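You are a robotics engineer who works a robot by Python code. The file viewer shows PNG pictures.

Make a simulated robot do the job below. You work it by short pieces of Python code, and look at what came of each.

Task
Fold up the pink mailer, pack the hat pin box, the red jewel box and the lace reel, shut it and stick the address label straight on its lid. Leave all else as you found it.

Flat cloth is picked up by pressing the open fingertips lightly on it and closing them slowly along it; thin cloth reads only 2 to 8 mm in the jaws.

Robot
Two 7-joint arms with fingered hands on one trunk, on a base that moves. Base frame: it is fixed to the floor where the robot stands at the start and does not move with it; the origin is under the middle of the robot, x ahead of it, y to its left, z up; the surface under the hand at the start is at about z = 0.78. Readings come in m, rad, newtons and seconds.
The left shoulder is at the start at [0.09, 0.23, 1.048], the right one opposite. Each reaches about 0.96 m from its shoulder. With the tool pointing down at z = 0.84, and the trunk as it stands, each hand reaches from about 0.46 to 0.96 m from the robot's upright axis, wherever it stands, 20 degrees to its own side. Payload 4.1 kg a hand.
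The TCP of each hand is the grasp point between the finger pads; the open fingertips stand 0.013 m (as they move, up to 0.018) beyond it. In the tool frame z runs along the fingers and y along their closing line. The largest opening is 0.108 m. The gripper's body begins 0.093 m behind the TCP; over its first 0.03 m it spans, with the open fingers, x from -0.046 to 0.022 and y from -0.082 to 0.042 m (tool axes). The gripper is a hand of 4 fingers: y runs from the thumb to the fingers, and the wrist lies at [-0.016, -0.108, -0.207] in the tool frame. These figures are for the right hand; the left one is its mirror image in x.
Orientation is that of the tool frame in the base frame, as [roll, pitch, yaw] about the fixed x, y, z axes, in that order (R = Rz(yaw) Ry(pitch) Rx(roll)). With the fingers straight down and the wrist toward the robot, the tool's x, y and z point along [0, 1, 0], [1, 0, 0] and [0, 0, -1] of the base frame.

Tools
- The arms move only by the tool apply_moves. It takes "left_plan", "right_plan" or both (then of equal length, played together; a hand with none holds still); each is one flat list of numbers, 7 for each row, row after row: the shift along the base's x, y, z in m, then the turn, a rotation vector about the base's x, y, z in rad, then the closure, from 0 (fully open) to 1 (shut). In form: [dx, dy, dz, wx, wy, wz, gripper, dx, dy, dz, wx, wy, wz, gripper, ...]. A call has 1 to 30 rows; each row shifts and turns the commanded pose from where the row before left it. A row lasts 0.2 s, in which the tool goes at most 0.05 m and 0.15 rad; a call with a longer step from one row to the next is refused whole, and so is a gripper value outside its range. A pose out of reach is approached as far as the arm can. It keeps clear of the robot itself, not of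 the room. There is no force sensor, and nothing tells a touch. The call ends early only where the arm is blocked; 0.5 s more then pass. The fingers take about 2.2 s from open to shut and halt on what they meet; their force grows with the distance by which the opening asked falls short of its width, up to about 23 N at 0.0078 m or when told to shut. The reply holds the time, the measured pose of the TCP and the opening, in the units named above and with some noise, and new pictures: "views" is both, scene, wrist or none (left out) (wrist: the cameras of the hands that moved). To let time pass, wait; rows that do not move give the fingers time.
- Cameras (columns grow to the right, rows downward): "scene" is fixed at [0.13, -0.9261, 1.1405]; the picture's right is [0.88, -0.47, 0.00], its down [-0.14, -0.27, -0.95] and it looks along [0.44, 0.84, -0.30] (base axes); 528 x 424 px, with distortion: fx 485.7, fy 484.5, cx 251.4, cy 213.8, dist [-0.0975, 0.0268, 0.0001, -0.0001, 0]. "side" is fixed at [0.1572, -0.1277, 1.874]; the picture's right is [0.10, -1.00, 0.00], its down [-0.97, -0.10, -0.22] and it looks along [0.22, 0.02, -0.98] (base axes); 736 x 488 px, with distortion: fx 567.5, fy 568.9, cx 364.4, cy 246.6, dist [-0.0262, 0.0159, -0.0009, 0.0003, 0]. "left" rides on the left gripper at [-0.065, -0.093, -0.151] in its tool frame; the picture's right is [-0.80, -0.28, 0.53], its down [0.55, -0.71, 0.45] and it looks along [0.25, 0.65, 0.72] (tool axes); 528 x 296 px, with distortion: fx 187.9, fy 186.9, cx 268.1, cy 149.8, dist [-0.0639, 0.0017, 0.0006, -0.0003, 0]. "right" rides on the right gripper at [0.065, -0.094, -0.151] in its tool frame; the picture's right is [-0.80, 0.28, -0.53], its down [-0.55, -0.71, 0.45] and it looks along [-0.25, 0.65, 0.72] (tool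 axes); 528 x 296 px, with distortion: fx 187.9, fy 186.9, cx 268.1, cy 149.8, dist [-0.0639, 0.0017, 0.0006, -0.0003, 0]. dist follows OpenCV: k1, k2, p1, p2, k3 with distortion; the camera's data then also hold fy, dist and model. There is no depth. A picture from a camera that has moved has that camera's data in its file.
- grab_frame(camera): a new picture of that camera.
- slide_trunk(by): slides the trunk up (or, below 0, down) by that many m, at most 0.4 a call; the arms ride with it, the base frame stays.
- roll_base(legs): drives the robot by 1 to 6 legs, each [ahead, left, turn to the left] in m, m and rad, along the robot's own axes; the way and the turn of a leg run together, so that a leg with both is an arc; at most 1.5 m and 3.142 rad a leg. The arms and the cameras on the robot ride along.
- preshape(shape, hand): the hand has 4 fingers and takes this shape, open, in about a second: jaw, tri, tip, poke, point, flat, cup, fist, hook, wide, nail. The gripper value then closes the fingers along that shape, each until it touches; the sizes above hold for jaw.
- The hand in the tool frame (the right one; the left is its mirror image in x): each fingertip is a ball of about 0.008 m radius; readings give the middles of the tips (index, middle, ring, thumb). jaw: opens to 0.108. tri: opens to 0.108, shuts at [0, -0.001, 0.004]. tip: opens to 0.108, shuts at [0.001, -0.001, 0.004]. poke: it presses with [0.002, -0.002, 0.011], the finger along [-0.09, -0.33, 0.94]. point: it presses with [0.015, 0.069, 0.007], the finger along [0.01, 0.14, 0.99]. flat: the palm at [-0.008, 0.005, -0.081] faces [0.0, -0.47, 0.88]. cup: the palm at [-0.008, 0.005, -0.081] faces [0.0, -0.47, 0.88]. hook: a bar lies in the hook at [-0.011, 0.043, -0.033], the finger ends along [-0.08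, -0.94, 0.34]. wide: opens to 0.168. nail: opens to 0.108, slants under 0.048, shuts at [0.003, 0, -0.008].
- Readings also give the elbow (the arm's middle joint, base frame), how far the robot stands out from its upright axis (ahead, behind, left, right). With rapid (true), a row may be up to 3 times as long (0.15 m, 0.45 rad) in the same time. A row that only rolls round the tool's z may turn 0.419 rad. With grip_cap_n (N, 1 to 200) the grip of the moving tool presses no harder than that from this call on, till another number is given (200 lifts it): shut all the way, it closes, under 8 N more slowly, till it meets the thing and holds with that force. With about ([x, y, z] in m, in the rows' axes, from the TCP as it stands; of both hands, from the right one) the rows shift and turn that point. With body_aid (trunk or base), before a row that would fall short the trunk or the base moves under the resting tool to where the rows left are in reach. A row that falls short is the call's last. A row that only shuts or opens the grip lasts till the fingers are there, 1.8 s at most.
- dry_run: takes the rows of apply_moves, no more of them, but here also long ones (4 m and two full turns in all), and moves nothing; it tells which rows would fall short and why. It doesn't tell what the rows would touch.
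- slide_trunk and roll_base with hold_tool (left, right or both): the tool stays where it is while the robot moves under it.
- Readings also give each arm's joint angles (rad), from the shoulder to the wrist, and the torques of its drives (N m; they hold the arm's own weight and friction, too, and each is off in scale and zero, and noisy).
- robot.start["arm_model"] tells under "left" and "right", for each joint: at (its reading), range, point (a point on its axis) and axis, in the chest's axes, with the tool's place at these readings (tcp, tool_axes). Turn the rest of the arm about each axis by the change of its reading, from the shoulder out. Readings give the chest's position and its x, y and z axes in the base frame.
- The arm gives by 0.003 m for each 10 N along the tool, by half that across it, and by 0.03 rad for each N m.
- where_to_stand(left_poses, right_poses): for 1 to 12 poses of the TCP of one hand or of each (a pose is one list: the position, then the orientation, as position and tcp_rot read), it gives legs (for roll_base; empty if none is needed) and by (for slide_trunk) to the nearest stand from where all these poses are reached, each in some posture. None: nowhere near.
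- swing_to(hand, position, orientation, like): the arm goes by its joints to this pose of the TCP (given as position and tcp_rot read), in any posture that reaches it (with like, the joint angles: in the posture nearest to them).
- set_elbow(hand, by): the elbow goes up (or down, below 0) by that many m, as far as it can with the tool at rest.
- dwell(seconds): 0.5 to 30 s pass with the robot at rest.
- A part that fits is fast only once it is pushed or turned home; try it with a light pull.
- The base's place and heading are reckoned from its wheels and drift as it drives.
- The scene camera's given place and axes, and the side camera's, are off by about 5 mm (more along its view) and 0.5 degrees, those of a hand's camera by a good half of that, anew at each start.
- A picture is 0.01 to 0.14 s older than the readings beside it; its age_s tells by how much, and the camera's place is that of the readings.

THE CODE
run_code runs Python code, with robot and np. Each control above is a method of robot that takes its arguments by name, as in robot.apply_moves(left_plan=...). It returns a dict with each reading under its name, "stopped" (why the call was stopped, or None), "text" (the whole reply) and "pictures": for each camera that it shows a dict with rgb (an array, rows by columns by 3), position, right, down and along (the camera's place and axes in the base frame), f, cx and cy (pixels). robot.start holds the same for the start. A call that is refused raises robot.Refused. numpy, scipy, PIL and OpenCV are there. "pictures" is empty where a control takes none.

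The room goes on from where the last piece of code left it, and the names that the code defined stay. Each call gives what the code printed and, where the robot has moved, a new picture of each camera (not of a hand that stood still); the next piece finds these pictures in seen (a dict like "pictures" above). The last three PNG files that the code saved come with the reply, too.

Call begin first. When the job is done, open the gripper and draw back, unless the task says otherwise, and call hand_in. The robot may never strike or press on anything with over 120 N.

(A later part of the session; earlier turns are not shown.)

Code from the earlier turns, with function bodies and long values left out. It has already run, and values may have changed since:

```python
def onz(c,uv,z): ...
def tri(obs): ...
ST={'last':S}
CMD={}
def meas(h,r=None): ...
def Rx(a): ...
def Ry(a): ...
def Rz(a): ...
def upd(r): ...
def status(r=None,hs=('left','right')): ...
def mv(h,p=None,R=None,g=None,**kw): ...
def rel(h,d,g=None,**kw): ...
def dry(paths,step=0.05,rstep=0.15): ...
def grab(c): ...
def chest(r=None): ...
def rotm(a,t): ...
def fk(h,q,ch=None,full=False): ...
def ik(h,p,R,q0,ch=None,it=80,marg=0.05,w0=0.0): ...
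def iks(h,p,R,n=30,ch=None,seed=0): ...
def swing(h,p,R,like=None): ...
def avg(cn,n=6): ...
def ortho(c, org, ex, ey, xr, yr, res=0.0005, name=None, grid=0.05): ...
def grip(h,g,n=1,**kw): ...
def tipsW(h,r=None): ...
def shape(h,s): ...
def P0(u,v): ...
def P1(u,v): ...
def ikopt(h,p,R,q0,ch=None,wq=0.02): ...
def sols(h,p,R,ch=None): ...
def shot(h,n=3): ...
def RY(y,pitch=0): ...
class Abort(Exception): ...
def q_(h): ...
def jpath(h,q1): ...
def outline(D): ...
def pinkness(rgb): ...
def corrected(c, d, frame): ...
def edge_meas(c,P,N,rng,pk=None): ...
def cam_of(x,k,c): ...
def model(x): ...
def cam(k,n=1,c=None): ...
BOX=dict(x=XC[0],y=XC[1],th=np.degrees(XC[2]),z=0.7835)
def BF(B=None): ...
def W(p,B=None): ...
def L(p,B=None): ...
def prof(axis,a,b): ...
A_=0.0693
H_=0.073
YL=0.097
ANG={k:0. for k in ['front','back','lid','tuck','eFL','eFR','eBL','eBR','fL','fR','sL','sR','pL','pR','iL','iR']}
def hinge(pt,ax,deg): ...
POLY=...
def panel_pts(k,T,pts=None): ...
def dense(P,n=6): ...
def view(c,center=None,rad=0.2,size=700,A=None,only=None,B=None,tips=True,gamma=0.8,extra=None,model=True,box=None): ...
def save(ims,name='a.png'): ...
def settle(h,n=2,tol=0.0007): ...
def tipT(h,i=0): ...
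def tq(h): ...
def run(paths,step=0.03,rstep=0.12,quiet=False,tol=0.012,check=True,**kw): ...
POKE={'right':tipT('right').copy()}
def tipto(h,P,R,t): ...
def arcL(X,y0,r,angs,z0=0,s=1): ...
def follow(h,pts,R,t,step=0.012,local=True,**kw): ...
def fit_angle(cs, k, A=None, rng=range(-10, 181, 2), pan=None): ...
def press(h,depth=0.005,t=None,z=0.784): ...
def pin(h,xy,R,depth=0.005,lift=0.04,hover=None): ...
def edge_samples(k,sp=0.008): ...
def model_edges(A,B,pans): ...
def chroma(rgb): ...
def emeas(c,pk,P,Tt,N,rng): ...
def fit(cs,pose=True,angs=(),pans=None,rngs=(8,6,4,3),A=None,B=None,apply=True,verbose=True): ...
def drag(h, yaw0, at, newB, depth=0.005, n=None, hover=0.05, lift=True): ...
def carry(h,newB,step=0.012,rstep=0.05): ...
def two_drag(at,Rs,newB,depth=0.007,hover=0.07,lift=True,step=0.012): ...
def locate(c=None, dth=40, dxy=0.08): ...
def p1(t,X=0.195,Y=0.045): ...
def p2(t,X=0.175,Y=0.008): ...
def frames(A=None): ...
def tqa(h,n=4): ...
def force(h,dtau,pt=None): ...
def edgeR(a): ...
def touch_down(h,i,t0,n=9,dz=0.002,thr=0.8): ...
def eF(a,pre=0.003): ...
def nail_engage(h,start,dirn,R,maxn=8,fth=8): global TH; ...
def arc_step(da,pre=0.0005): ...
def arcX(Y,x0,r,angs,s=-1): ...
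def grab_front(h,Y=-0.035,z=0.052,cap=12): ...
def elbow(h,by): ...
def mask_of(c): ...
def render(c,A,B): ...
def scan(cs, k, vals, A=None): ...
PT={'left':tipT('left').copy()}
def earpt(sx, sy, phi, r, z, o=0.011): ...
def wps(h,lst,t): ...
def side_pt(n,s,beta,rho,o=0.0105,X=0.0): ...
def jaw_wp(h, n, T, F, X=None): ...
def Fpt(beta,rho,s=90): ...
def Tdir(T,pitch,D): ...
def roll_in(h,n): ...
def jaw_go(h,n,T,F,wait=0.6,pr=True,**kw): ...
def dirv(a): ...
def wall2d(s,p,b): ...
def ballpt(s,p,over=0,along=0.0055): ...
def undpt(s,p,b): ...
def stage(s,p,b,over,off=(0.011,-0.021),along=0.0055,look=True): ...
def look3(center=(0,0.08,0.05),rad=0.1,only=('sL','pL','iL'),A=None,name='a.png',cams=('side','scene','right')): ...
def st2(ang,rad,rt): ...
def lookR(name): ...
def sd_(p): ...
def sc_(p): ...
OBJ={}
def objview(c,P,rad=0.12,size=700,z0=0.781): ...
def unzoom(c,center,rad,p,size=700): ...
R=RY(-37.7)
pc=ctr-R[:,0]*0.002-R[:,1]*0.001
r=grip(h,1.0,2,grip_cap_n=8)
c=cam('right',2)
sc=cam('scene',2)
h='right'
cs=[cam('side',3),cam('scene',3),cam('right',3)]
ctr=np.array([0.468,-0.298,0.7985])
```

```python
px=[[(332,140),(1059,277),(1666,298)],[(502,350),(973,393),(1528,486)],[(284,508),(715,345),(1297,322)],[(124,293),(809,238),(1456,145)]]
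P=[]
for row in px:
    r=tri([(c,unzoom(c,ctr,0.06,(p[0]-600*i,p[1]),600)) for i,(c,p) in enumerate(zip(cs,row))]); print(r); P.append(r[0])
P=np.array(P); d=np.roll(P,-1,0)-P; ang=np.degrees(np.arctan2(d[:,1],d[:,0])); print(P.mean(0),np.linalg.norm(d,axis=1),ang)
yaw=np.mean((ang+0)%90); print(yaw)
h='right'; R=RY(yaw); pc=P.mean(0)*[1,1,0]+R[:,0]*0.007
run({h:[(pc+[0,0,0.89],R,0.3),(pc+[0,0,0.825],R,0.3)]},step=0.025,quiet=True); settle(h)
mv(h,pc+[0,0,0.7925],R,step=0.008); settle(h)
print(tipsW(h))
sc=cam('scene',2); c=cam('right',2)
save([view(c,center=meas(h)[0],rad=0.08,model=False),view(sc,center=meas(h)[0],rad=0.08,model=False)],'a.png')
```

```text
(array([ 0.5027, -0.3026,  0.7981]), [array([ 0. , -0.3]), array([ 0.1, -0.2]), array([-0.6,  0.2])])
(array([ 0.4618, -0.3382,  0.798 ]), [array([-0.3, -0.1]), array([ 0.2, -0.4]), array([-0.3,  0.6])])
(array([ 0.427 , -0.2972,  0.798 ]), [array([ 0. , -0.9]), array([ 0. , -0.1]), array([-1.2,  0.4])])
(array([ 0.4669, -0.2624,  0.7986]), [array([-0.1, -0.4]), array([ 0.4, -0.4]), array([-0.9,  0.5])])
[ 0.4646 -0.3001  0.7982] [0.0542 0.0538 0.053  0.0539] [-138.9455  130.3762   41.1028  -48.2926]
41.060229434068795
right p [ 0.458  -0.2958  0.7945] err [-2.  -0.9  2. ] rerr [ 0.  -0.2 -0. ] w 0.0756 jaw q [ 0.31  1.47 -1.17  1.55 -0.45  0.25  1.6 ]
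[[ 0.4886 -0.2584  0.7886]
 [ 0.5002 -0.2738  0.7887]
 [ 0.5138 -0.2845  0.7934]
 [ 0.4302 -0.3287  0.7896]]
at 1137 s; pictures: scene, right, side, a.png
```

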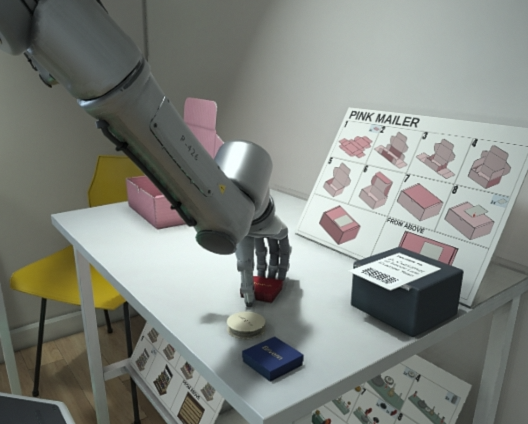

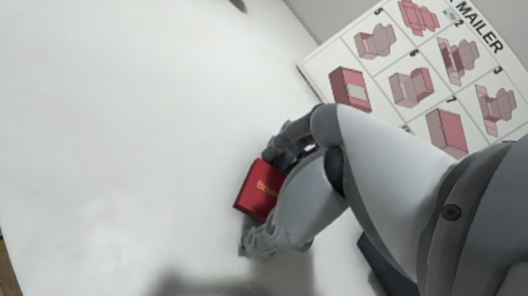

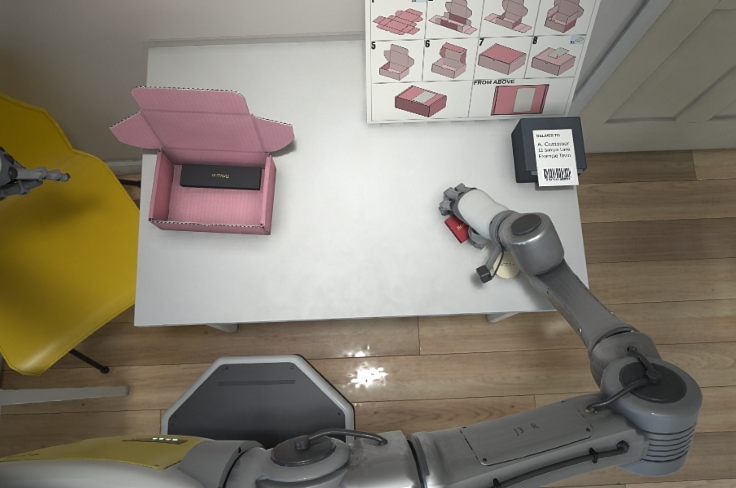

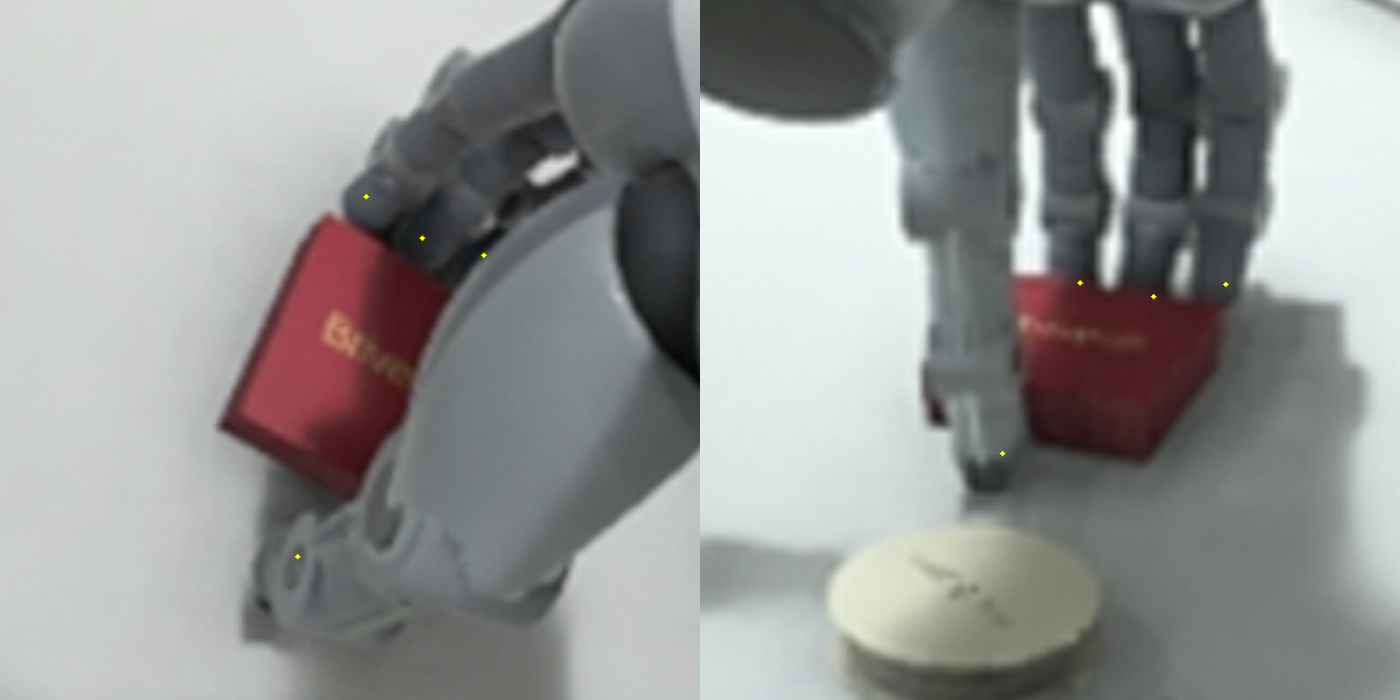

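```python
h='right'
r=grip(h,1.0,2,grip_cap_n=8); print('w',r[h+'_grip_width']); print(tipsW(h))
rel(h,(0,0,0.015),step=0.005); upd(robot.dwell(seconds=1.5)); print('w',ST['last'][h+'_grip_width'])
sc=cam('scene',2); c=cam('right',2)
save([view(c,center=meas(h)[0],rad=0.08,model=False),view(sc,center=meas(h)[0],rad=0.08,model=False)],'a.png')
```

```text
w 0.0531
[[ 0.4785 -0.2656  0.789 ]
 [ 0.4929 -0.279   0.7894]
 [ 0.5038 -0.292   0.794 ]
 [ 0.4355 -0.3209  0.7902]]
right p [ 0.4597 -0.292   0.8062] err [-0.3  2.9 -1.3] rerr [0.1 0.3 0. ] w 0.0491 jaw q [ 0.34  1.5  -1.2   1.58 -0.46  0.26  1.64]
w 0.0494
at 1141 s; pictures: scene, right, side, a.png
```

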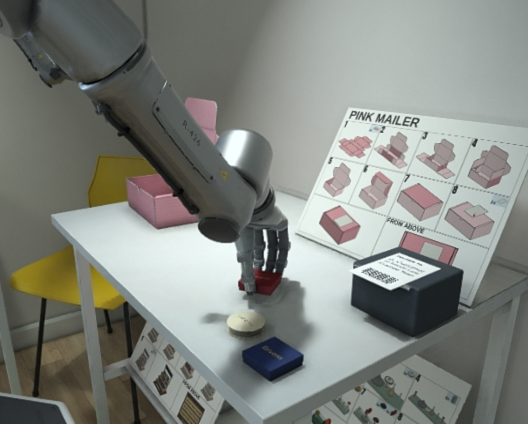

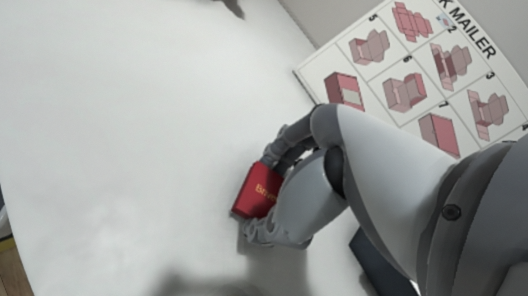

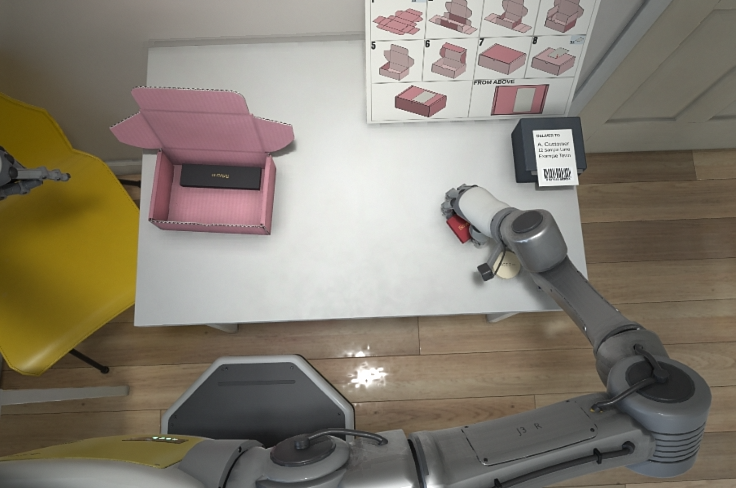

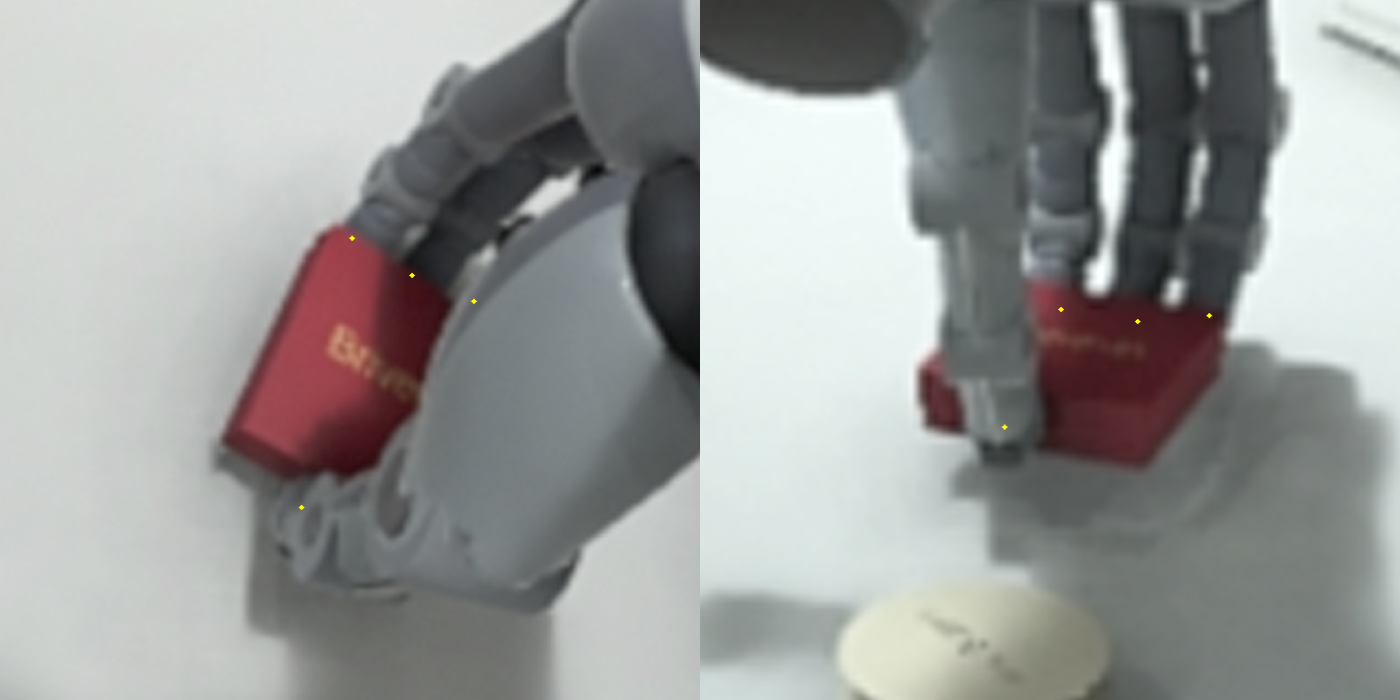

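```python
h='right'; th=BOX['th']; R=RY(th+90)
run({h:[(np.array([0.455,-0.2,0.83]),RY(55)),(np.array([0.45,-0.06,0.89]),RY(80)),(W((-0.025,-0.1,0.108)),R),(W((-0.025,0.018,0.105)),R)]},step=0.02,rstep=0.08); settle(h)
print(ST['last'][h+'_grip_width'])
mv(h,W((-0.025,0.018,0.03)),step=0.015,quiet=True); settle(h)
mv(h,W((-0.025,0.018,0.0135)),step=0.005); settle(h)
print(L(tipsW(h)),ST['last'][h+'_grip_width'])
grip(h,0.41,2); upd(robot.dwell(seconds=0.5)); print(ST['last'][h+'_grip_width'])
mv(h,W((-0.025,0.016,0.05)),step=0.01,quiet=True)
run({h:[(W((-0.025,0.01,0.12)),R),(W((-0.05,-0.19,0.15)),RY(th+88,-6))]},step=0.03,rstep=0.1)
cs=[cam('side',2),cam('scene',2),cam('right',3)]
fit(cs[:2],angs=['back','lid'],rngs=(5,4,3))
save([view(c,center=W((0,0,0.03)),rad=0.15,size=700,only=['front','back','iL','iR','base']) for c in (cs[0],cs[2])],'a.png')
```

```text
right p [0.4487 0.2117 0.8865] err [ 1.6 -0.1 -2. ] rerr [-0.  -0.1  0.2] w 0.0496 jaw q [ 1.34  0.74 -1.74  1.59 -1.2   0.46  2.44]
0.0492
right p [0.4468 0.2138 0.7975] err [-0.3  2.   0.5] rerr [-0.3  0.2  0. ] w 0.0493 jaw q [ 1.18  0.64 -1.74  1.43 -1.2   0.41  2.31]
[[-0.0343  0.0472  0.0088]
 [-0.0149  0.048   0.0094]
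 [ 0.0025  0.0491  0.0137]
 [-0.0228 -0.0199  0.0101]] 0.0498
0.0628
right p [0.4332 0.0041 0.9357] err [1.8 1.2 2.2] rerr [ 0.2  0.2 -0.3] w 0.0631 jaw q [ 1.01  1.31 -1.49  1.86 -0.92  0.57  1.89]
fit n [236, 234] med 0.28 {'x': 0.473, 'y': 0.195, 'th': 2.5693, 'z': 0.7835} {'back': 84.0, 'lid': 0.9}
at 1161 s; pictures: scene, right, side, a.png
```

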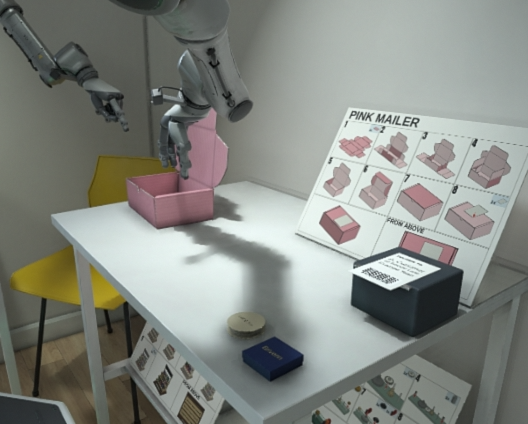

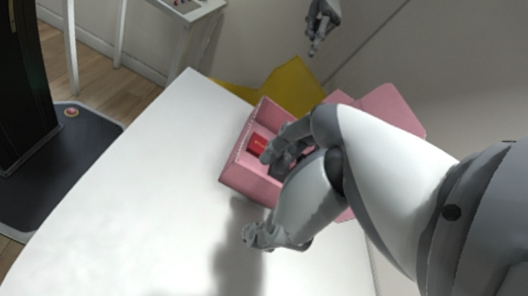

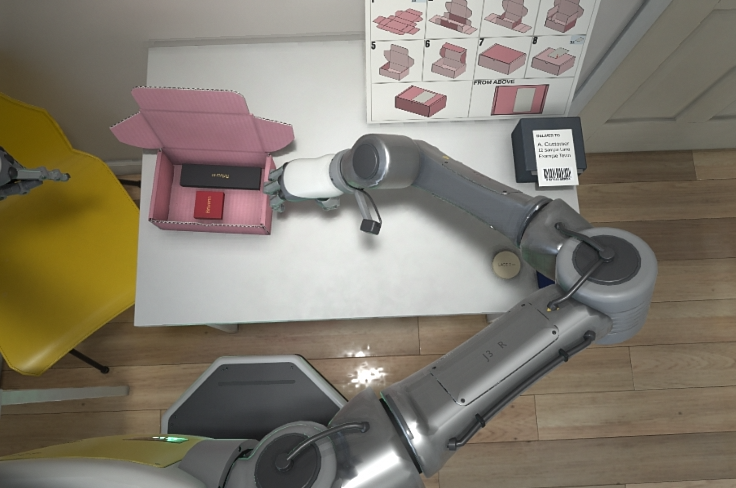

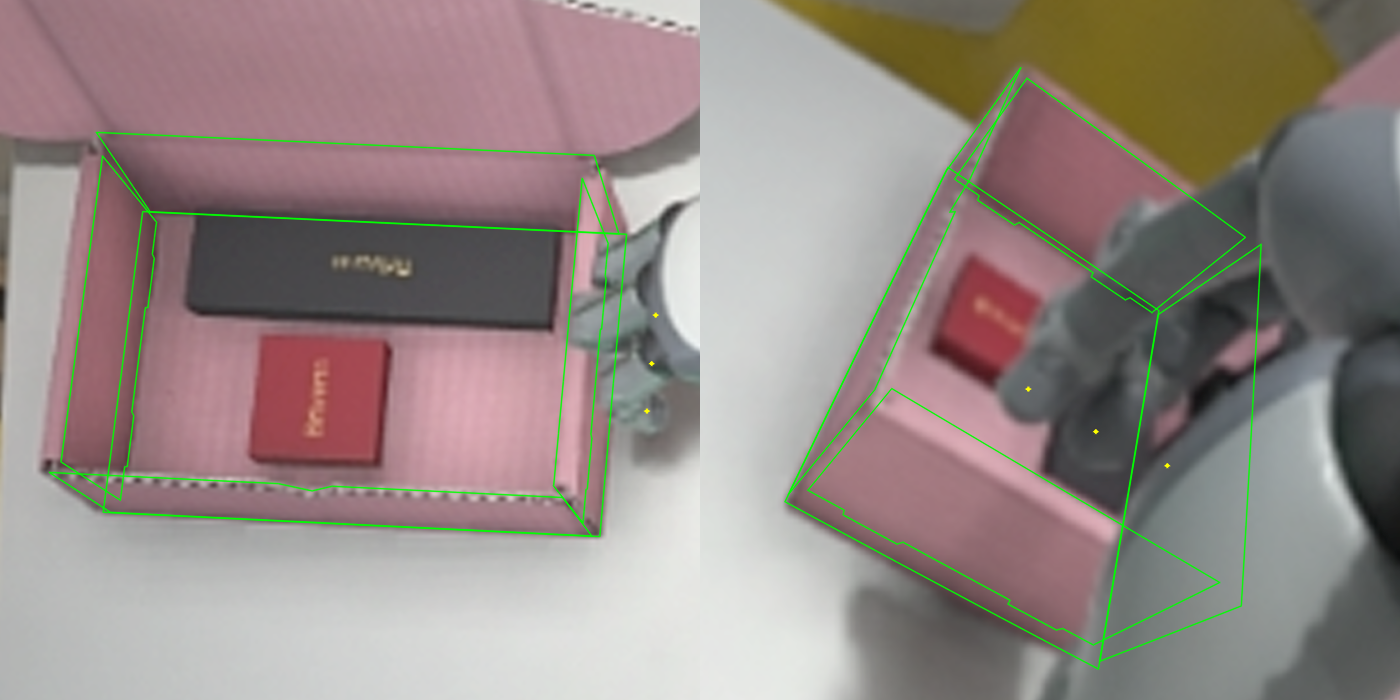

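```python
h='right'; th=BOX['th']
shape(h,'poke'); R=RY(th+90,-12)
follow(h,[(-0.019,-0.06,0.13),(-0.019,-0.024,0.11),(-0.019,-0.024,0.04)],R,POKE[h],step=0.025,quiet=True); settle(h)
follow(h,[(-0.019,-0.024,0.0105)],R,POKE[h],step=0.01,quiet=True); settle(h)
follow(h,[(-0.017,0.017,0.0105)],R,POKE[h],step=0.006)
follow(h,[(-0.017,0.005,0.014),(-0.02,0.0,0.12),(-0.05,-0.19,0.14)],R,POKE[h],step=0.025,quiet=True)
shape(h,'jaw')
run({h:[(np.array([0.43,-0.25,0.91]),RY(60),0.3),(np.array([0.41,-0.385,0.88]),RY(20))]})
settle(h)
cs=[cam('side',2),cam('scene',3),cam('right',3)]
save([view(cs[0],center=W((0,0,0.03)),rad=0.15,size=600,model=False),view(cs[1],center=OBJ['reel'][0],rad=0.06,size=600,model=False,extra=OBJ['reel']),view(cs[2],center=OBJ['reel'][0],rad=0.08,size=600,model=False,extra=OBJ['reel'])],'a.png')
```

```text
right p [0.4609 0.2128 0.7971] err [2.5 3.2 0.4] rerr [-0.  -0.1 -0.1] w 0.0002 poke q [ 0.96  0.7  -1.54  1.4  -0.92  0.41  1.83]
right p [ 0.4106 -0.3834  0.8819] err [0.6 1.6 1.9] rerr [-0.1  0.   0.2] w 0.0762 jaw q [-0.36  1.75 -0.56  1.86  0.22  0.01  1.24]
at 1181 s; pictures: scene, right, side, a.png
```

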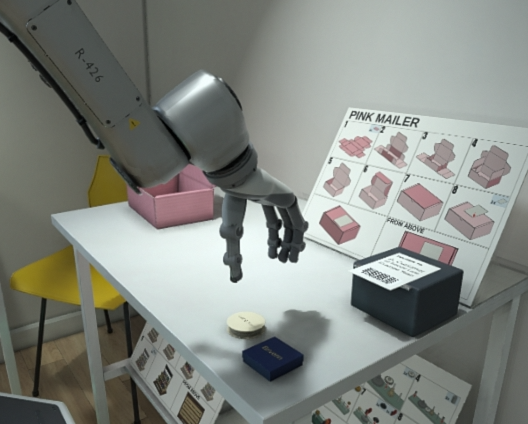

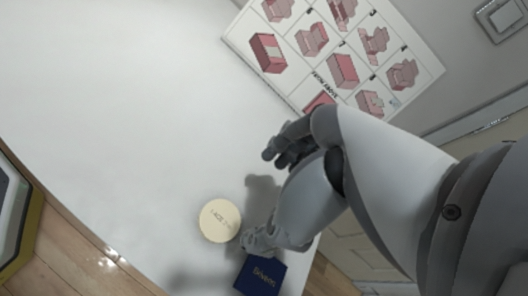

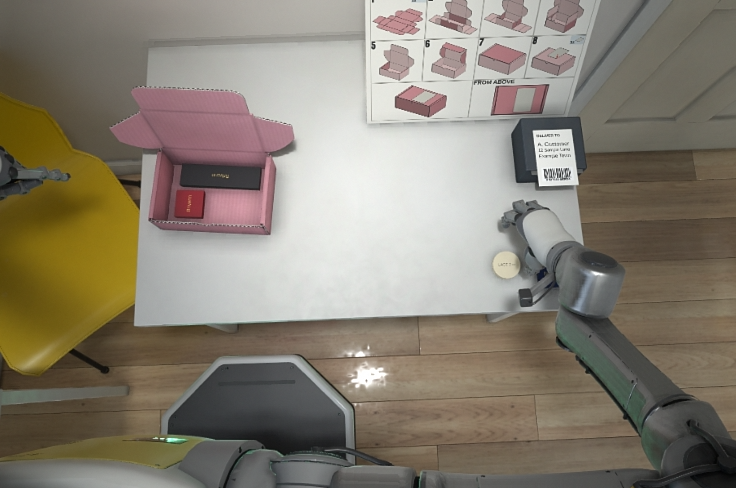

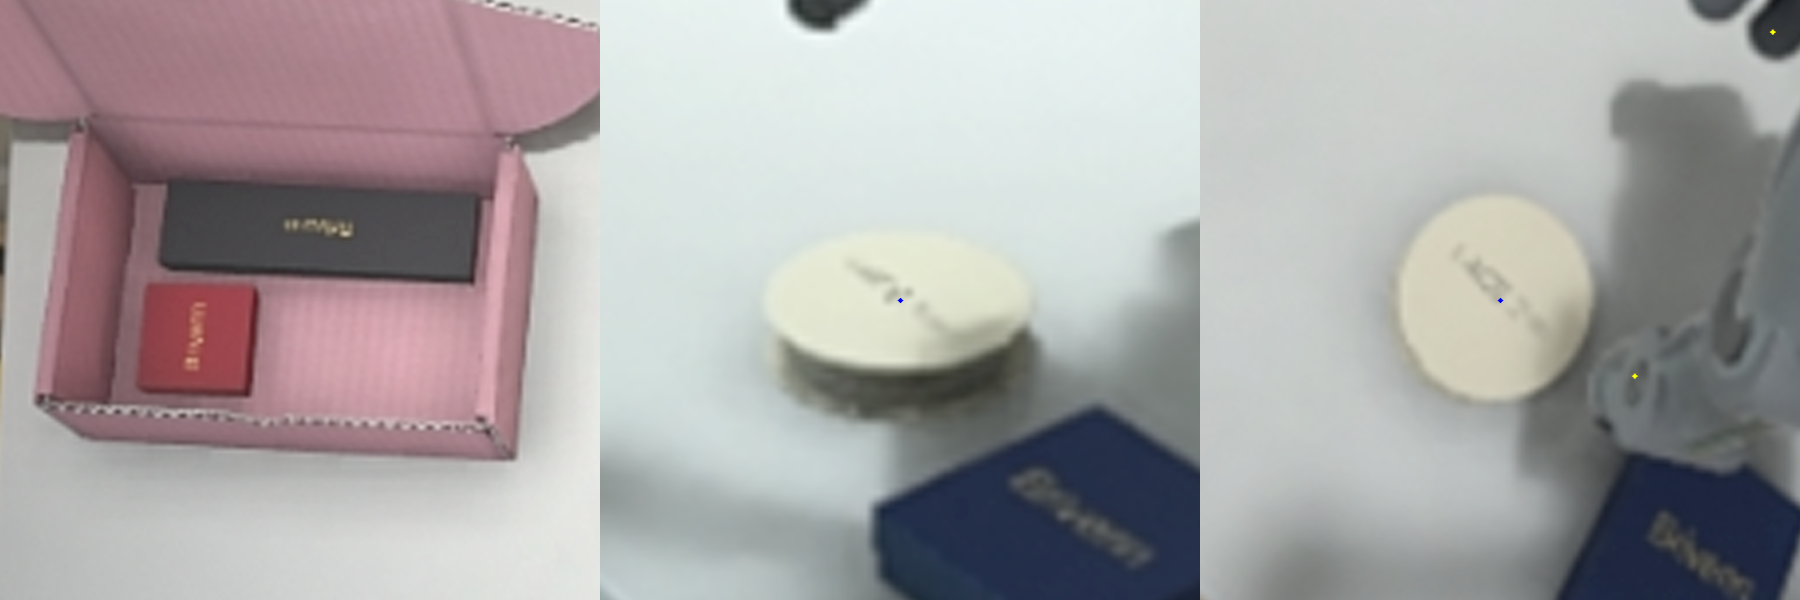

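```python
h='right'; R=RY(20)
shape(h,'tri')
pc=np.array([0.390,-0.3875,0])+R[:,0]*0.001
mv(h,pc+[0,0,0.825],R,g=0.33,step=0.02,quiet=True); upd(robot.dwell(seconds=0.5)); settle(h)
mv(h,pc+[0,0,0.7925],R,step=0.008); settle(h)
print(tipsW(h))
r=grip(h,1.0,2,grip_cap_n=8); print('w',r[h+'_grip_width']); print(tipsW(h))
rel(h,(0,0,0.015),step=0.005); upd(robot.dwell(seconds=1.5)); print('w',ST['last'][h+'_grip_width'])
sc=cam('scene',2); c=cam('right',2)
save([view(c,center=meas(h)[0],rad=0.08,model=False),view(sc,center=meas(h)[0],rad=0.08,model=False)],'a.png')
```

```text
right p [ 0.3884 -0.3865  0.7942] err [-1.3  0.1  1.7] rerr [-0.   0.   0.1] w 0.0722 tri q [-0.28  1.52 -0.69  1.74  0.17 -0.01  1.13]
[[ 0.4273 -0.3642  0.7891]
 [ 0.4338 -0.3809  0.7893]
 [ 0.3926 -0.4156  0.8528]
 [ 0.35   -0.4066  0.7893]]
w 0.0561
[[ 0.4198 -0.3655  0.7886]
 [ 0.4284 -0.3831  0.7892]
 [ 0.3932 -0.4149  0.8531]
 [ 0.3569 -0.4017  0.7902]]
right p [ 0.3894 -0.3858  0.8051] err [-0.3  0.8 -2.4] rerr [0.4 0.3 0.2] w 0.0474 tri q [-0.28  1.56 -0.68  1.76  0.18 -0.    1.14]
w 0.0482
at 1192 s; pictures: scene, right, side, a.png
```

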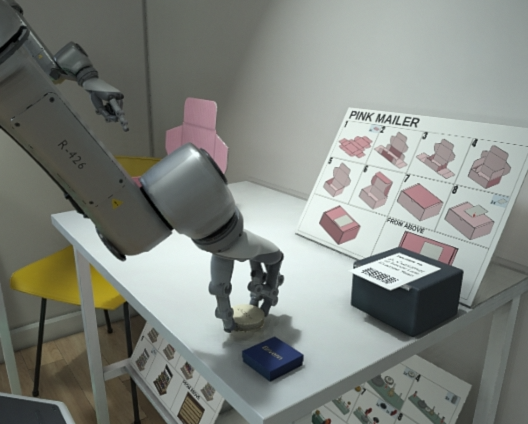

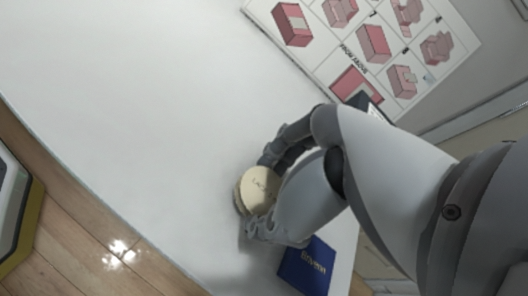

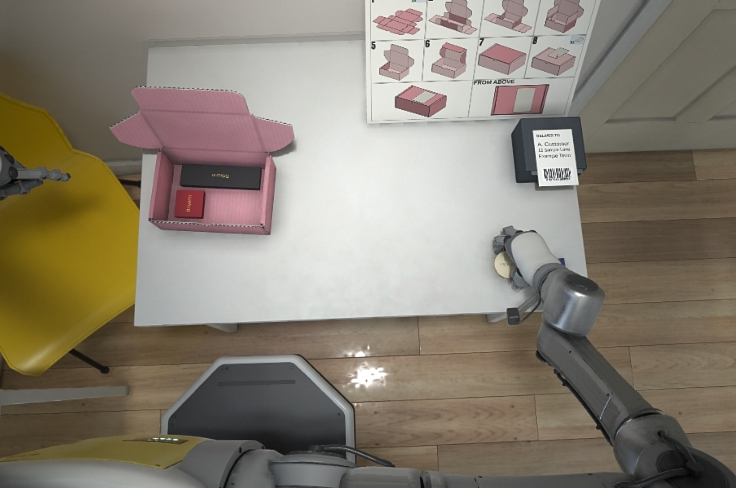

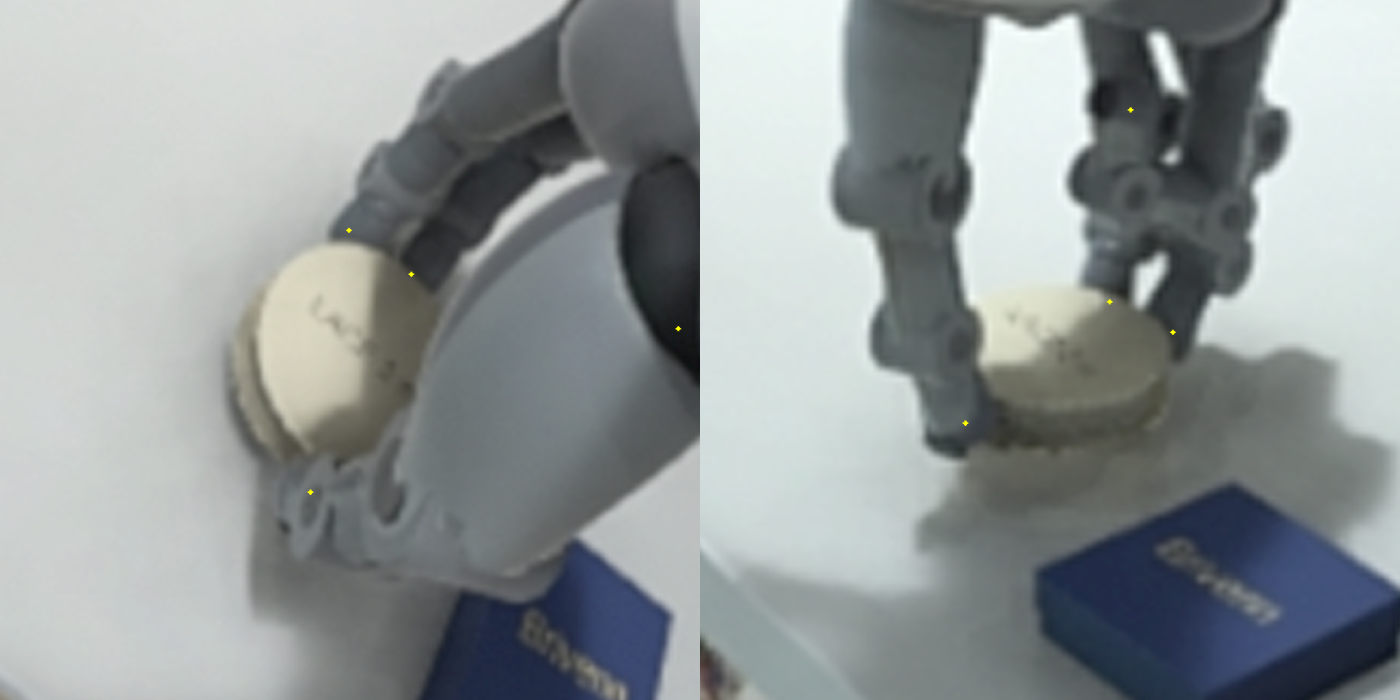

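```python
h='right'; th=BOX['th']; R=RY(th+90)
run({h:[(np.array([0.42,-0.30,0.815]),RY(35)),(np.array([0.44,-0.12,0.815]),RY(75))]},step=0.018,rstep=0.07,quiet=True)
w=ST['last'][h+'_grip_width']; print(w); assert w>0.045
run({h:[(np.array([0.45,-0.04,0.885]),RY(85)),(W((-0.018,-0.1,0.105)),R),(W((-0.018,-0.029,0.102)),R)]},step=0.018,rstep=0.07,quiet=True); settle(h)
w=ST['last'][h+'_grip_width']; print(w); assert w>0.045
mv(h,W((-0.018,-0.029,0.03)),step=0.015,quiet=True); settle(h)
mv(h,W((-0.018,-0.029,0.015)),step=0.005); settle(h)
print(L(tipsW(h)),ST['last'][h+'_grip_width'])
grip(h,0.43,2); upd(robot.dwell(seconds=0.5)); print(ST['last'][h+'_grip_width'])
mv(h,W((-0.018,-0.03,0.05)),step=0.01,quiet=True)
run({h:[(W((-0.02,-0.03,0.12)),R),(W((-0.05,-0.2,0.15)),RY(th+88,-6))]},step=0.03,rstep=0.1)
cs=[cam('side',3),cam('scene',3),cam('right',3)]
fit(cs[:2],angs=['back','lid'],rngs=(5,4,3))
save([view(c,center=W((0,0,0.03)),rad=0.15,size=700,model=False) for c in (cs[0],cs[2])],'a.png')
```

```text
0.0478
0.0483
right p [0.4549 0.1662 0.7988] err [-1.4  1.   0.3] rerr [ 0.1 -0.1 -0.1] w 0.0483 tri q [ 1.38  0.7  -2.18  1.66 -0.02  0.08  1.27]
[[-0.028   0.0013  0.0103]
 [-0.0089  0.0014  0.0102]
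 [ 0.0093 -0.0348  0.0854]
 [-0.014  -0.0626  0.0111]] 0.0483
0.0606
right p [ 0.4282 -0.0101  0.9322] err [-3.8 -3.1 -1.3] rerr [-0.1  0.1 -0.1] w 0.0609 tri q [ 1.5   1.31 -2.22  1.99 -0.17  0.31  1.2 ]
fit n [244, 241] med 0.27 {'x': 0.473, 'y': 0.1952, 'th': 2.554, 'z': 0.7835} {'back': 84.0, 'lid': 0.8}
at 1212 s; pictures: scene, right, side, a.png
```

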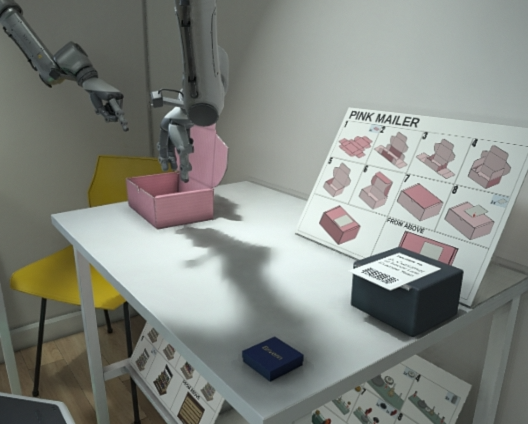

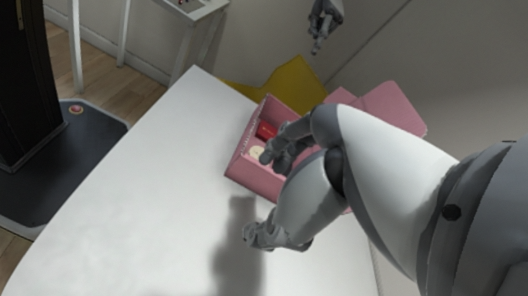

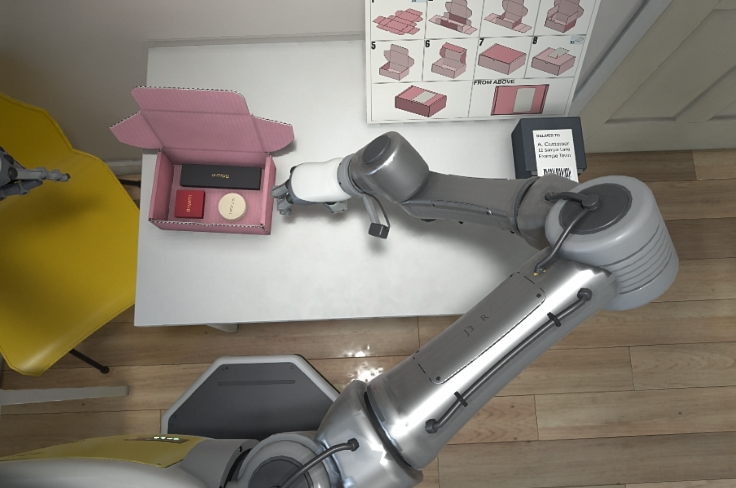

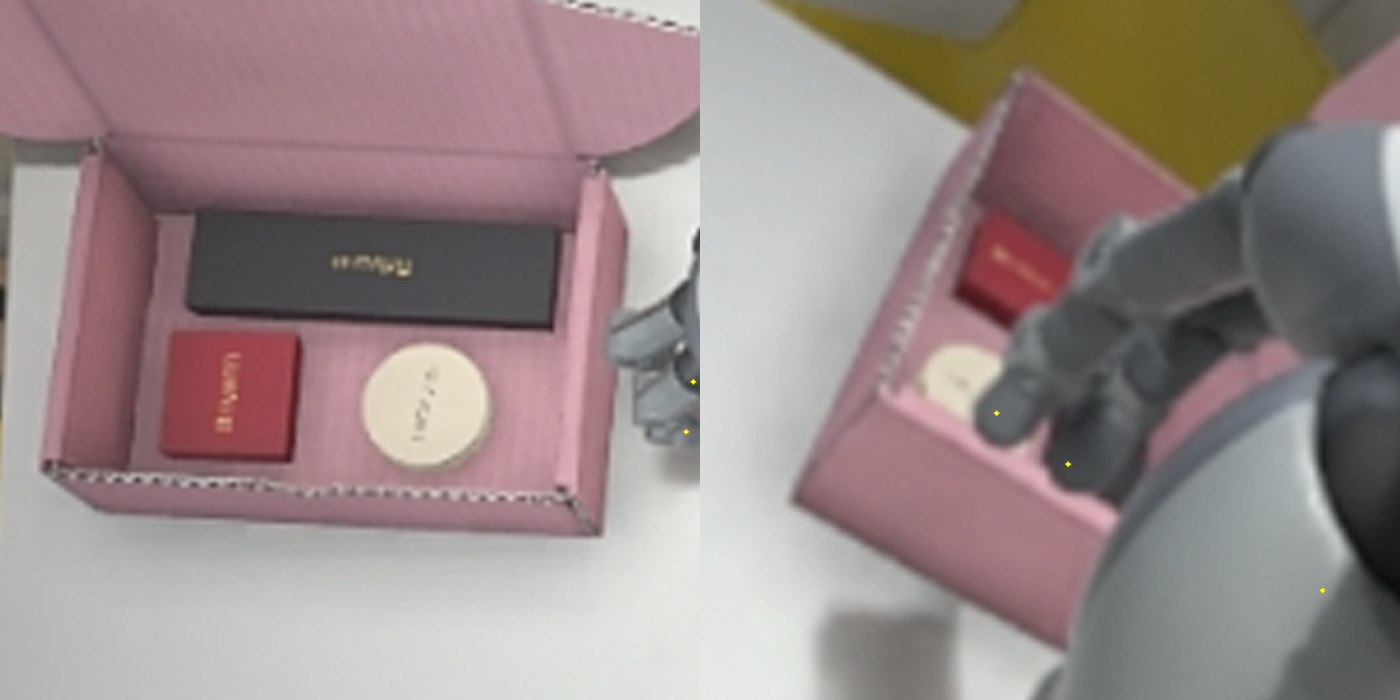

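```python
Pk=onz(cs[0],np.array([unzoom(cs[0],W((0,0,0.03)),0.15,p) for p in [(172,331),(298,334),(289,456),(162,453),(362,404),(489,404),(425,343),(425,465)]]),0.8); print(L(Pk))
h='left'; shape(h,'poke'); R=RY(BOX['th']-58,-6)
run({h:[(W((-0.05,0.13,0.15)),R),(tipto(h,W((-0.019,0.0115,0.12)),R,POKE[h]),R)]},quiet=True)
pin(h,(-0.019,0.0115),R,depth=0.009,lift=0.0,hover=0.05)
status(hs=[h])
h='right'; shape(h,'point')
def flap_pt(n,phi,r,d,o=0.0095,A=None):
    sg=1 if n=='L' else -1
    return panel_pts('f'+n,frames({**(A or {}),'f'+n:phi}),[(A_+H_+d,sg*(YL+r),-o)])[0]
cs=[cam('side',2),cam('scene',2)]
fit(cs,angs=['back','lid','fL','fR','tuck'],rngs=(5,4,3))
print(flap_pt('R',0,0.052,0.075),flap_pt('R',90,0.052,0.075),flap_pt('R',135,0.052,0.075))
save([view(c,center=W((0.02,0,0.08)),rad=0.2,size=700) for c in cs],'a.png')
```

```text
[[ 0.0089  0.0825  0.0165]
 [ 0.0103  0.0273  0.0165]
 [-0.0446  0.0251  0.0165]
 [-0.046   0.0801  0.0165]
 [-0.0199 -0.0039  0.0165]
 [-0.0171 -0.0589  0.0165]
 [ 0.009  -0.0284  0.0165]
 [-0.0457 -0.034   0.0165]]
pin left tip local [-0.0191  0.0111  0.0082] bend [ 0.4 -2.8 -1. ] zerr 8.4
left p [0.4564 0.2058 0.7939] err [ 1.2 -3.   8.4] rerr [-0.2 -0.4 -0.1] w 0.0 poke q [ 1.1   0.69 -1.86  1.74  0.1  -0.34  1.22]
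fit n [227, 232] med 0.20 {'x': 0.4729, 'y': 0.1943, 'th': 2.7385, 'z': 0.7835} {'back': 85.1, 'lid': -0.8, 'fL': 19.8, 'fR': 1.2, 'tuck': -0.8}
[ 0.0924 -0.149   0.1464] [ 0.0312 -0.1065  0.1525] [ 0.0397 -0.0669  0.1517]
at 1224 s; pictures: scene, right, left, side, a.png
```

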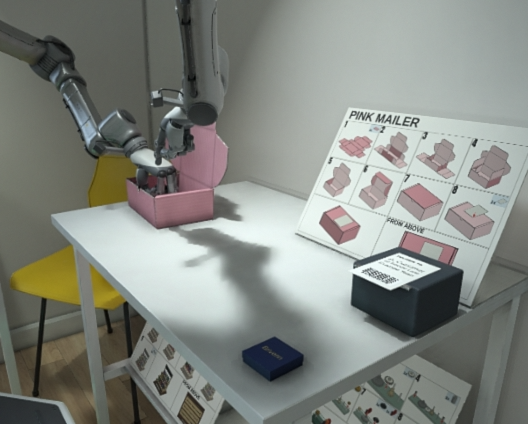

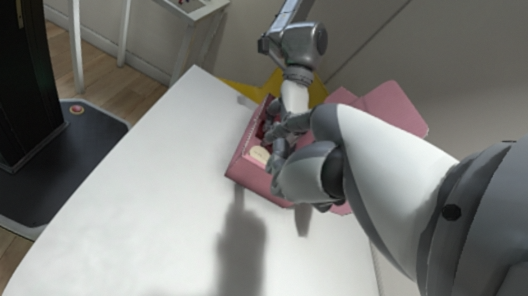

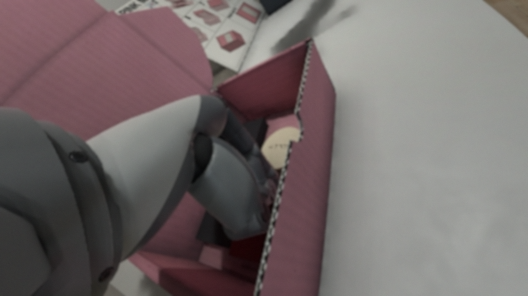

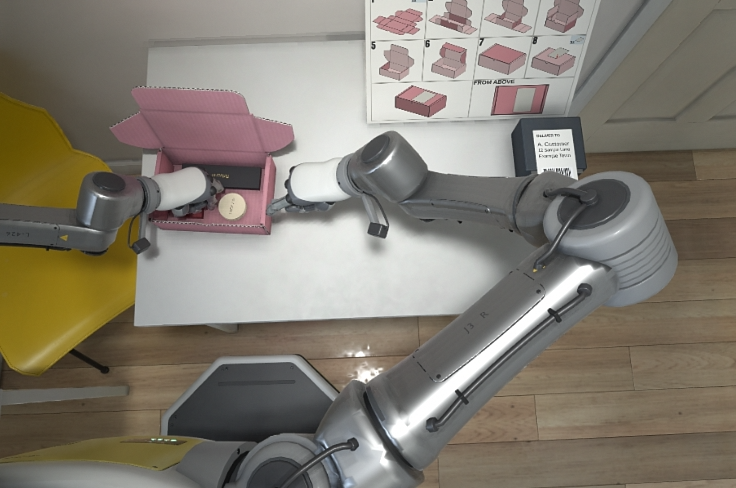

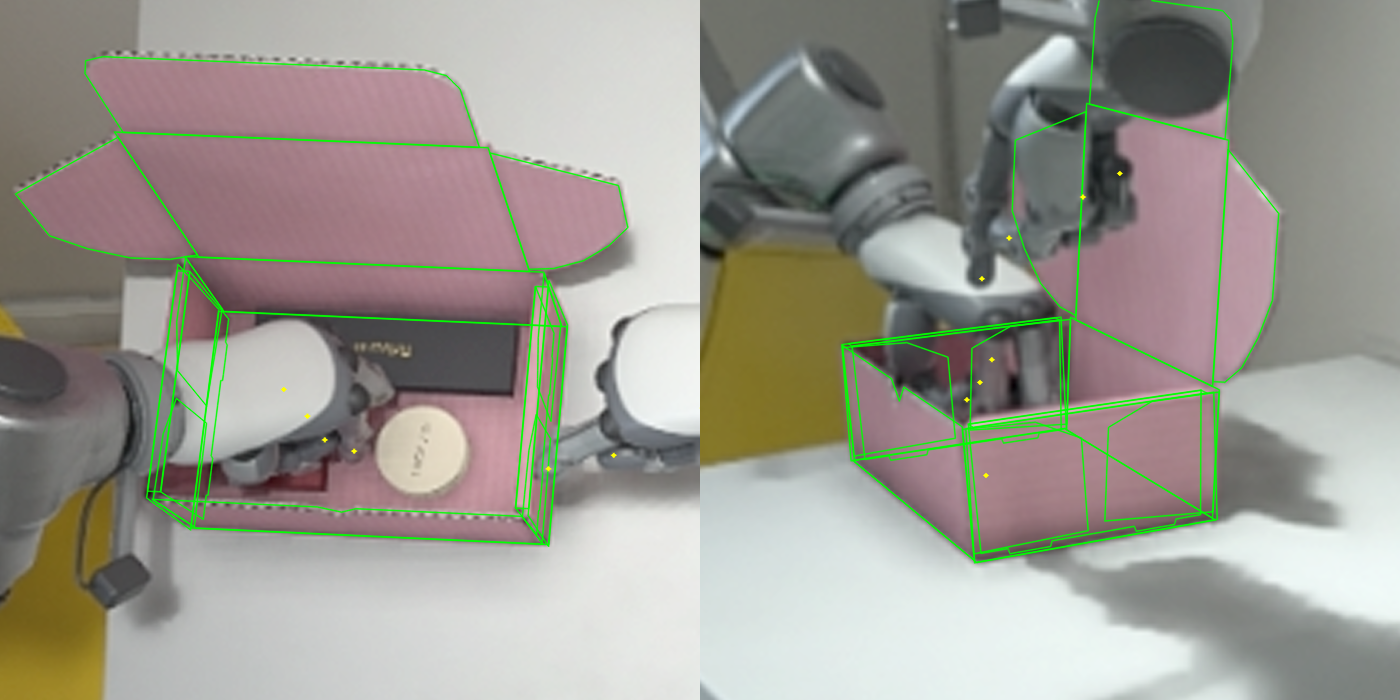

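```python
print(BOX, ANG)
status()
```

```text
{'x': np.float64(0.47290761637761586), 'y': np.float64(0.19426245988935548), 'th': np.float64(2.738525832842201), 'z': 0.7835} {'front': 88.5, 'back': np.float64(85.10152431790432), 'lid': np.float64(-0.7696215354719967), 'tuck': np.float64(-0.7992053361971969), 'eFL': 90, 'eFR': 90, 'eBL': 90, 'eBR': 90, 'fL': np.float64(19.820832462935318), 'fR': np.float64(1.2143763908188507), 'sL': 90, 'sR': 90, 'pL': 90, 'pR': 90, 'iL': 90, 'iR': 90, 'tip': 0}
left p [0.4557 0.207  0.7939] err [ 0.5 -1.8  8.4] rerr [-0.3 -0.2 -0.1] w 0.0 poke q [ 1.1   0.7  -1.86  1.74  0.1  -0.34  1.22]
right p [ 0.4282 -0.0098  0.9315] err [-3.8 -2.8 -2. ] rerr [-0.2  0.2 -0.1] w 0.1035 point q [ 1.47  1.29 -2.21  1.98 -0.16  0.3   1.19]
at 1224 s; pictures: none, as the robot has not moved
```

```python
print({k:np.round(v,4).tolist() for k,v in POLY.items() if k in('lid','tuck','fR','front','back')})
print(POKE,PT)
cs=[cam(n) for n in ('scene','side','left','right')]
save([view(cs[0],W((0.03,0,0.08)),0.3,700),view(cs[1],W((0.03,0,0.08)),0.3,700)],'a.png')
```

```text
{'front': [[-0.0693, -0.1053], [-0.0693, 0.1053], [-0.1424, 0.1053], [-0.1424, 0.011], [-0.132, 0.0], [-0.1424, -0.011], [-0.1424, -0.1053]], 'back': [[0.0693, -0.1053], [0.1423, -0.1053], [0.1423, 0.1053], [0.0693, 0.1053]], 'lid': [[0.1423, -0.097], [0.277, -0.097], [0.277, 0.097], [0.1423, 0.097]], 'tuck': [[0.277, -0.0925], [0.329, -0.0925], [0.34, -0.088], [0.344, -0.078], [0.344, 0.078], [0.34, 0.088], [0.329, 0.0925], [0.277, 0.0925]], 'fR': [[0.145, -0.097], [0.148, -0.112], [0.16, -0.131], [0.18, -0.148], [0.202, -0.161], [0.247, -0.161], [0.272, -0.097]]}
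{'right': array([0.0031, 0.0012, 0.003 ]), 'left': array([-0.0031,  0.0012,  0.003 ])} {'left': array([-0.0154,  0.0683,  0.    ]), 'right': array([0.0154, 0.0683, 0.    ])}
at 1224 s; pictures: a.png
```

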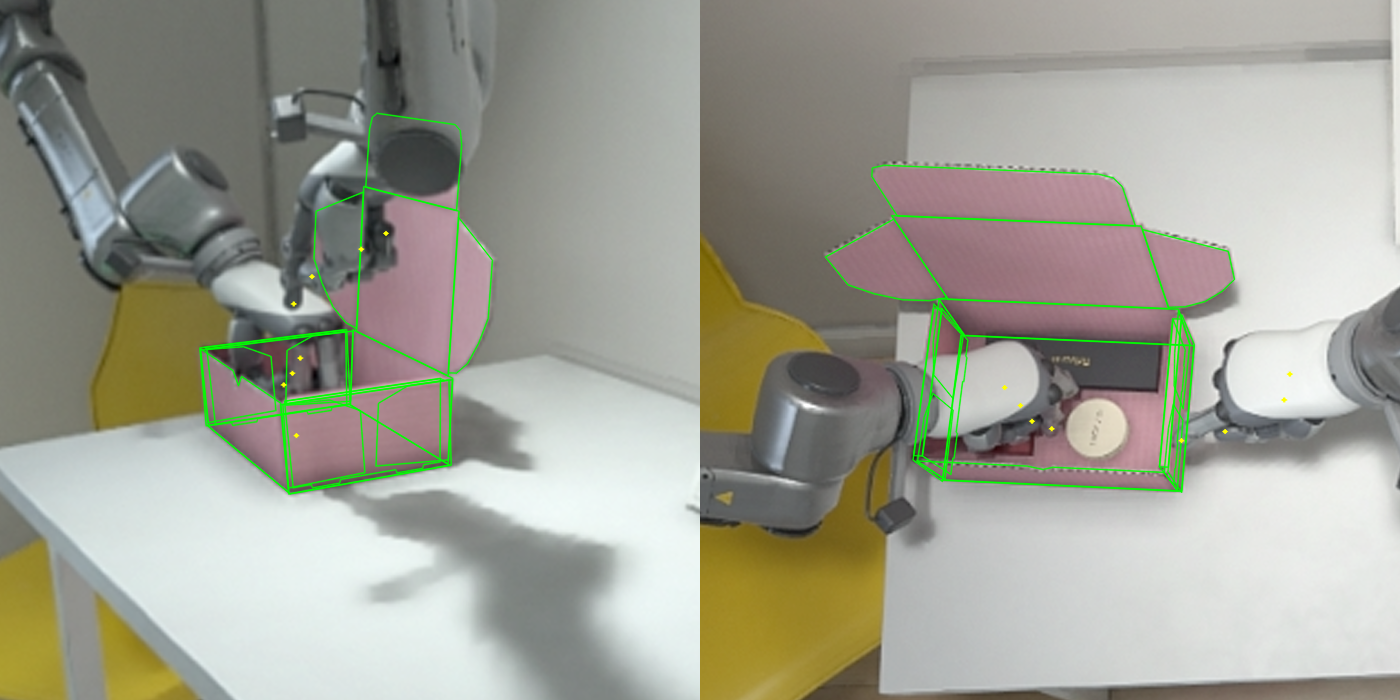

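```python
t=PT['right']
print(L(tipsW('right')[0]))
path=wps('right',[((-0.03,-0.195,0.15),90,-8),((0.105,-0.195,0.15),90,-8),((0.105,-0.149,0.146),90,-8)],t)
run({'right':path})
cs=look3(center=(0.06,-0.1,0.14),rad=0.13,only=('lid','fR','back','tuck'))
```

```text
[-0.0657 -0.1328  0.1545]
right p [ 0.6053 -0.0174  0.9189] err [ 1.8 -1.  -1.1] rerr [-0.1 -0.  -0.2] w 0.1035 point q [ 1.4   1.01 -2.11  1.27  0.    0.78  1.13]
at 1227 s; pictures: scene, right, side, a.png
```

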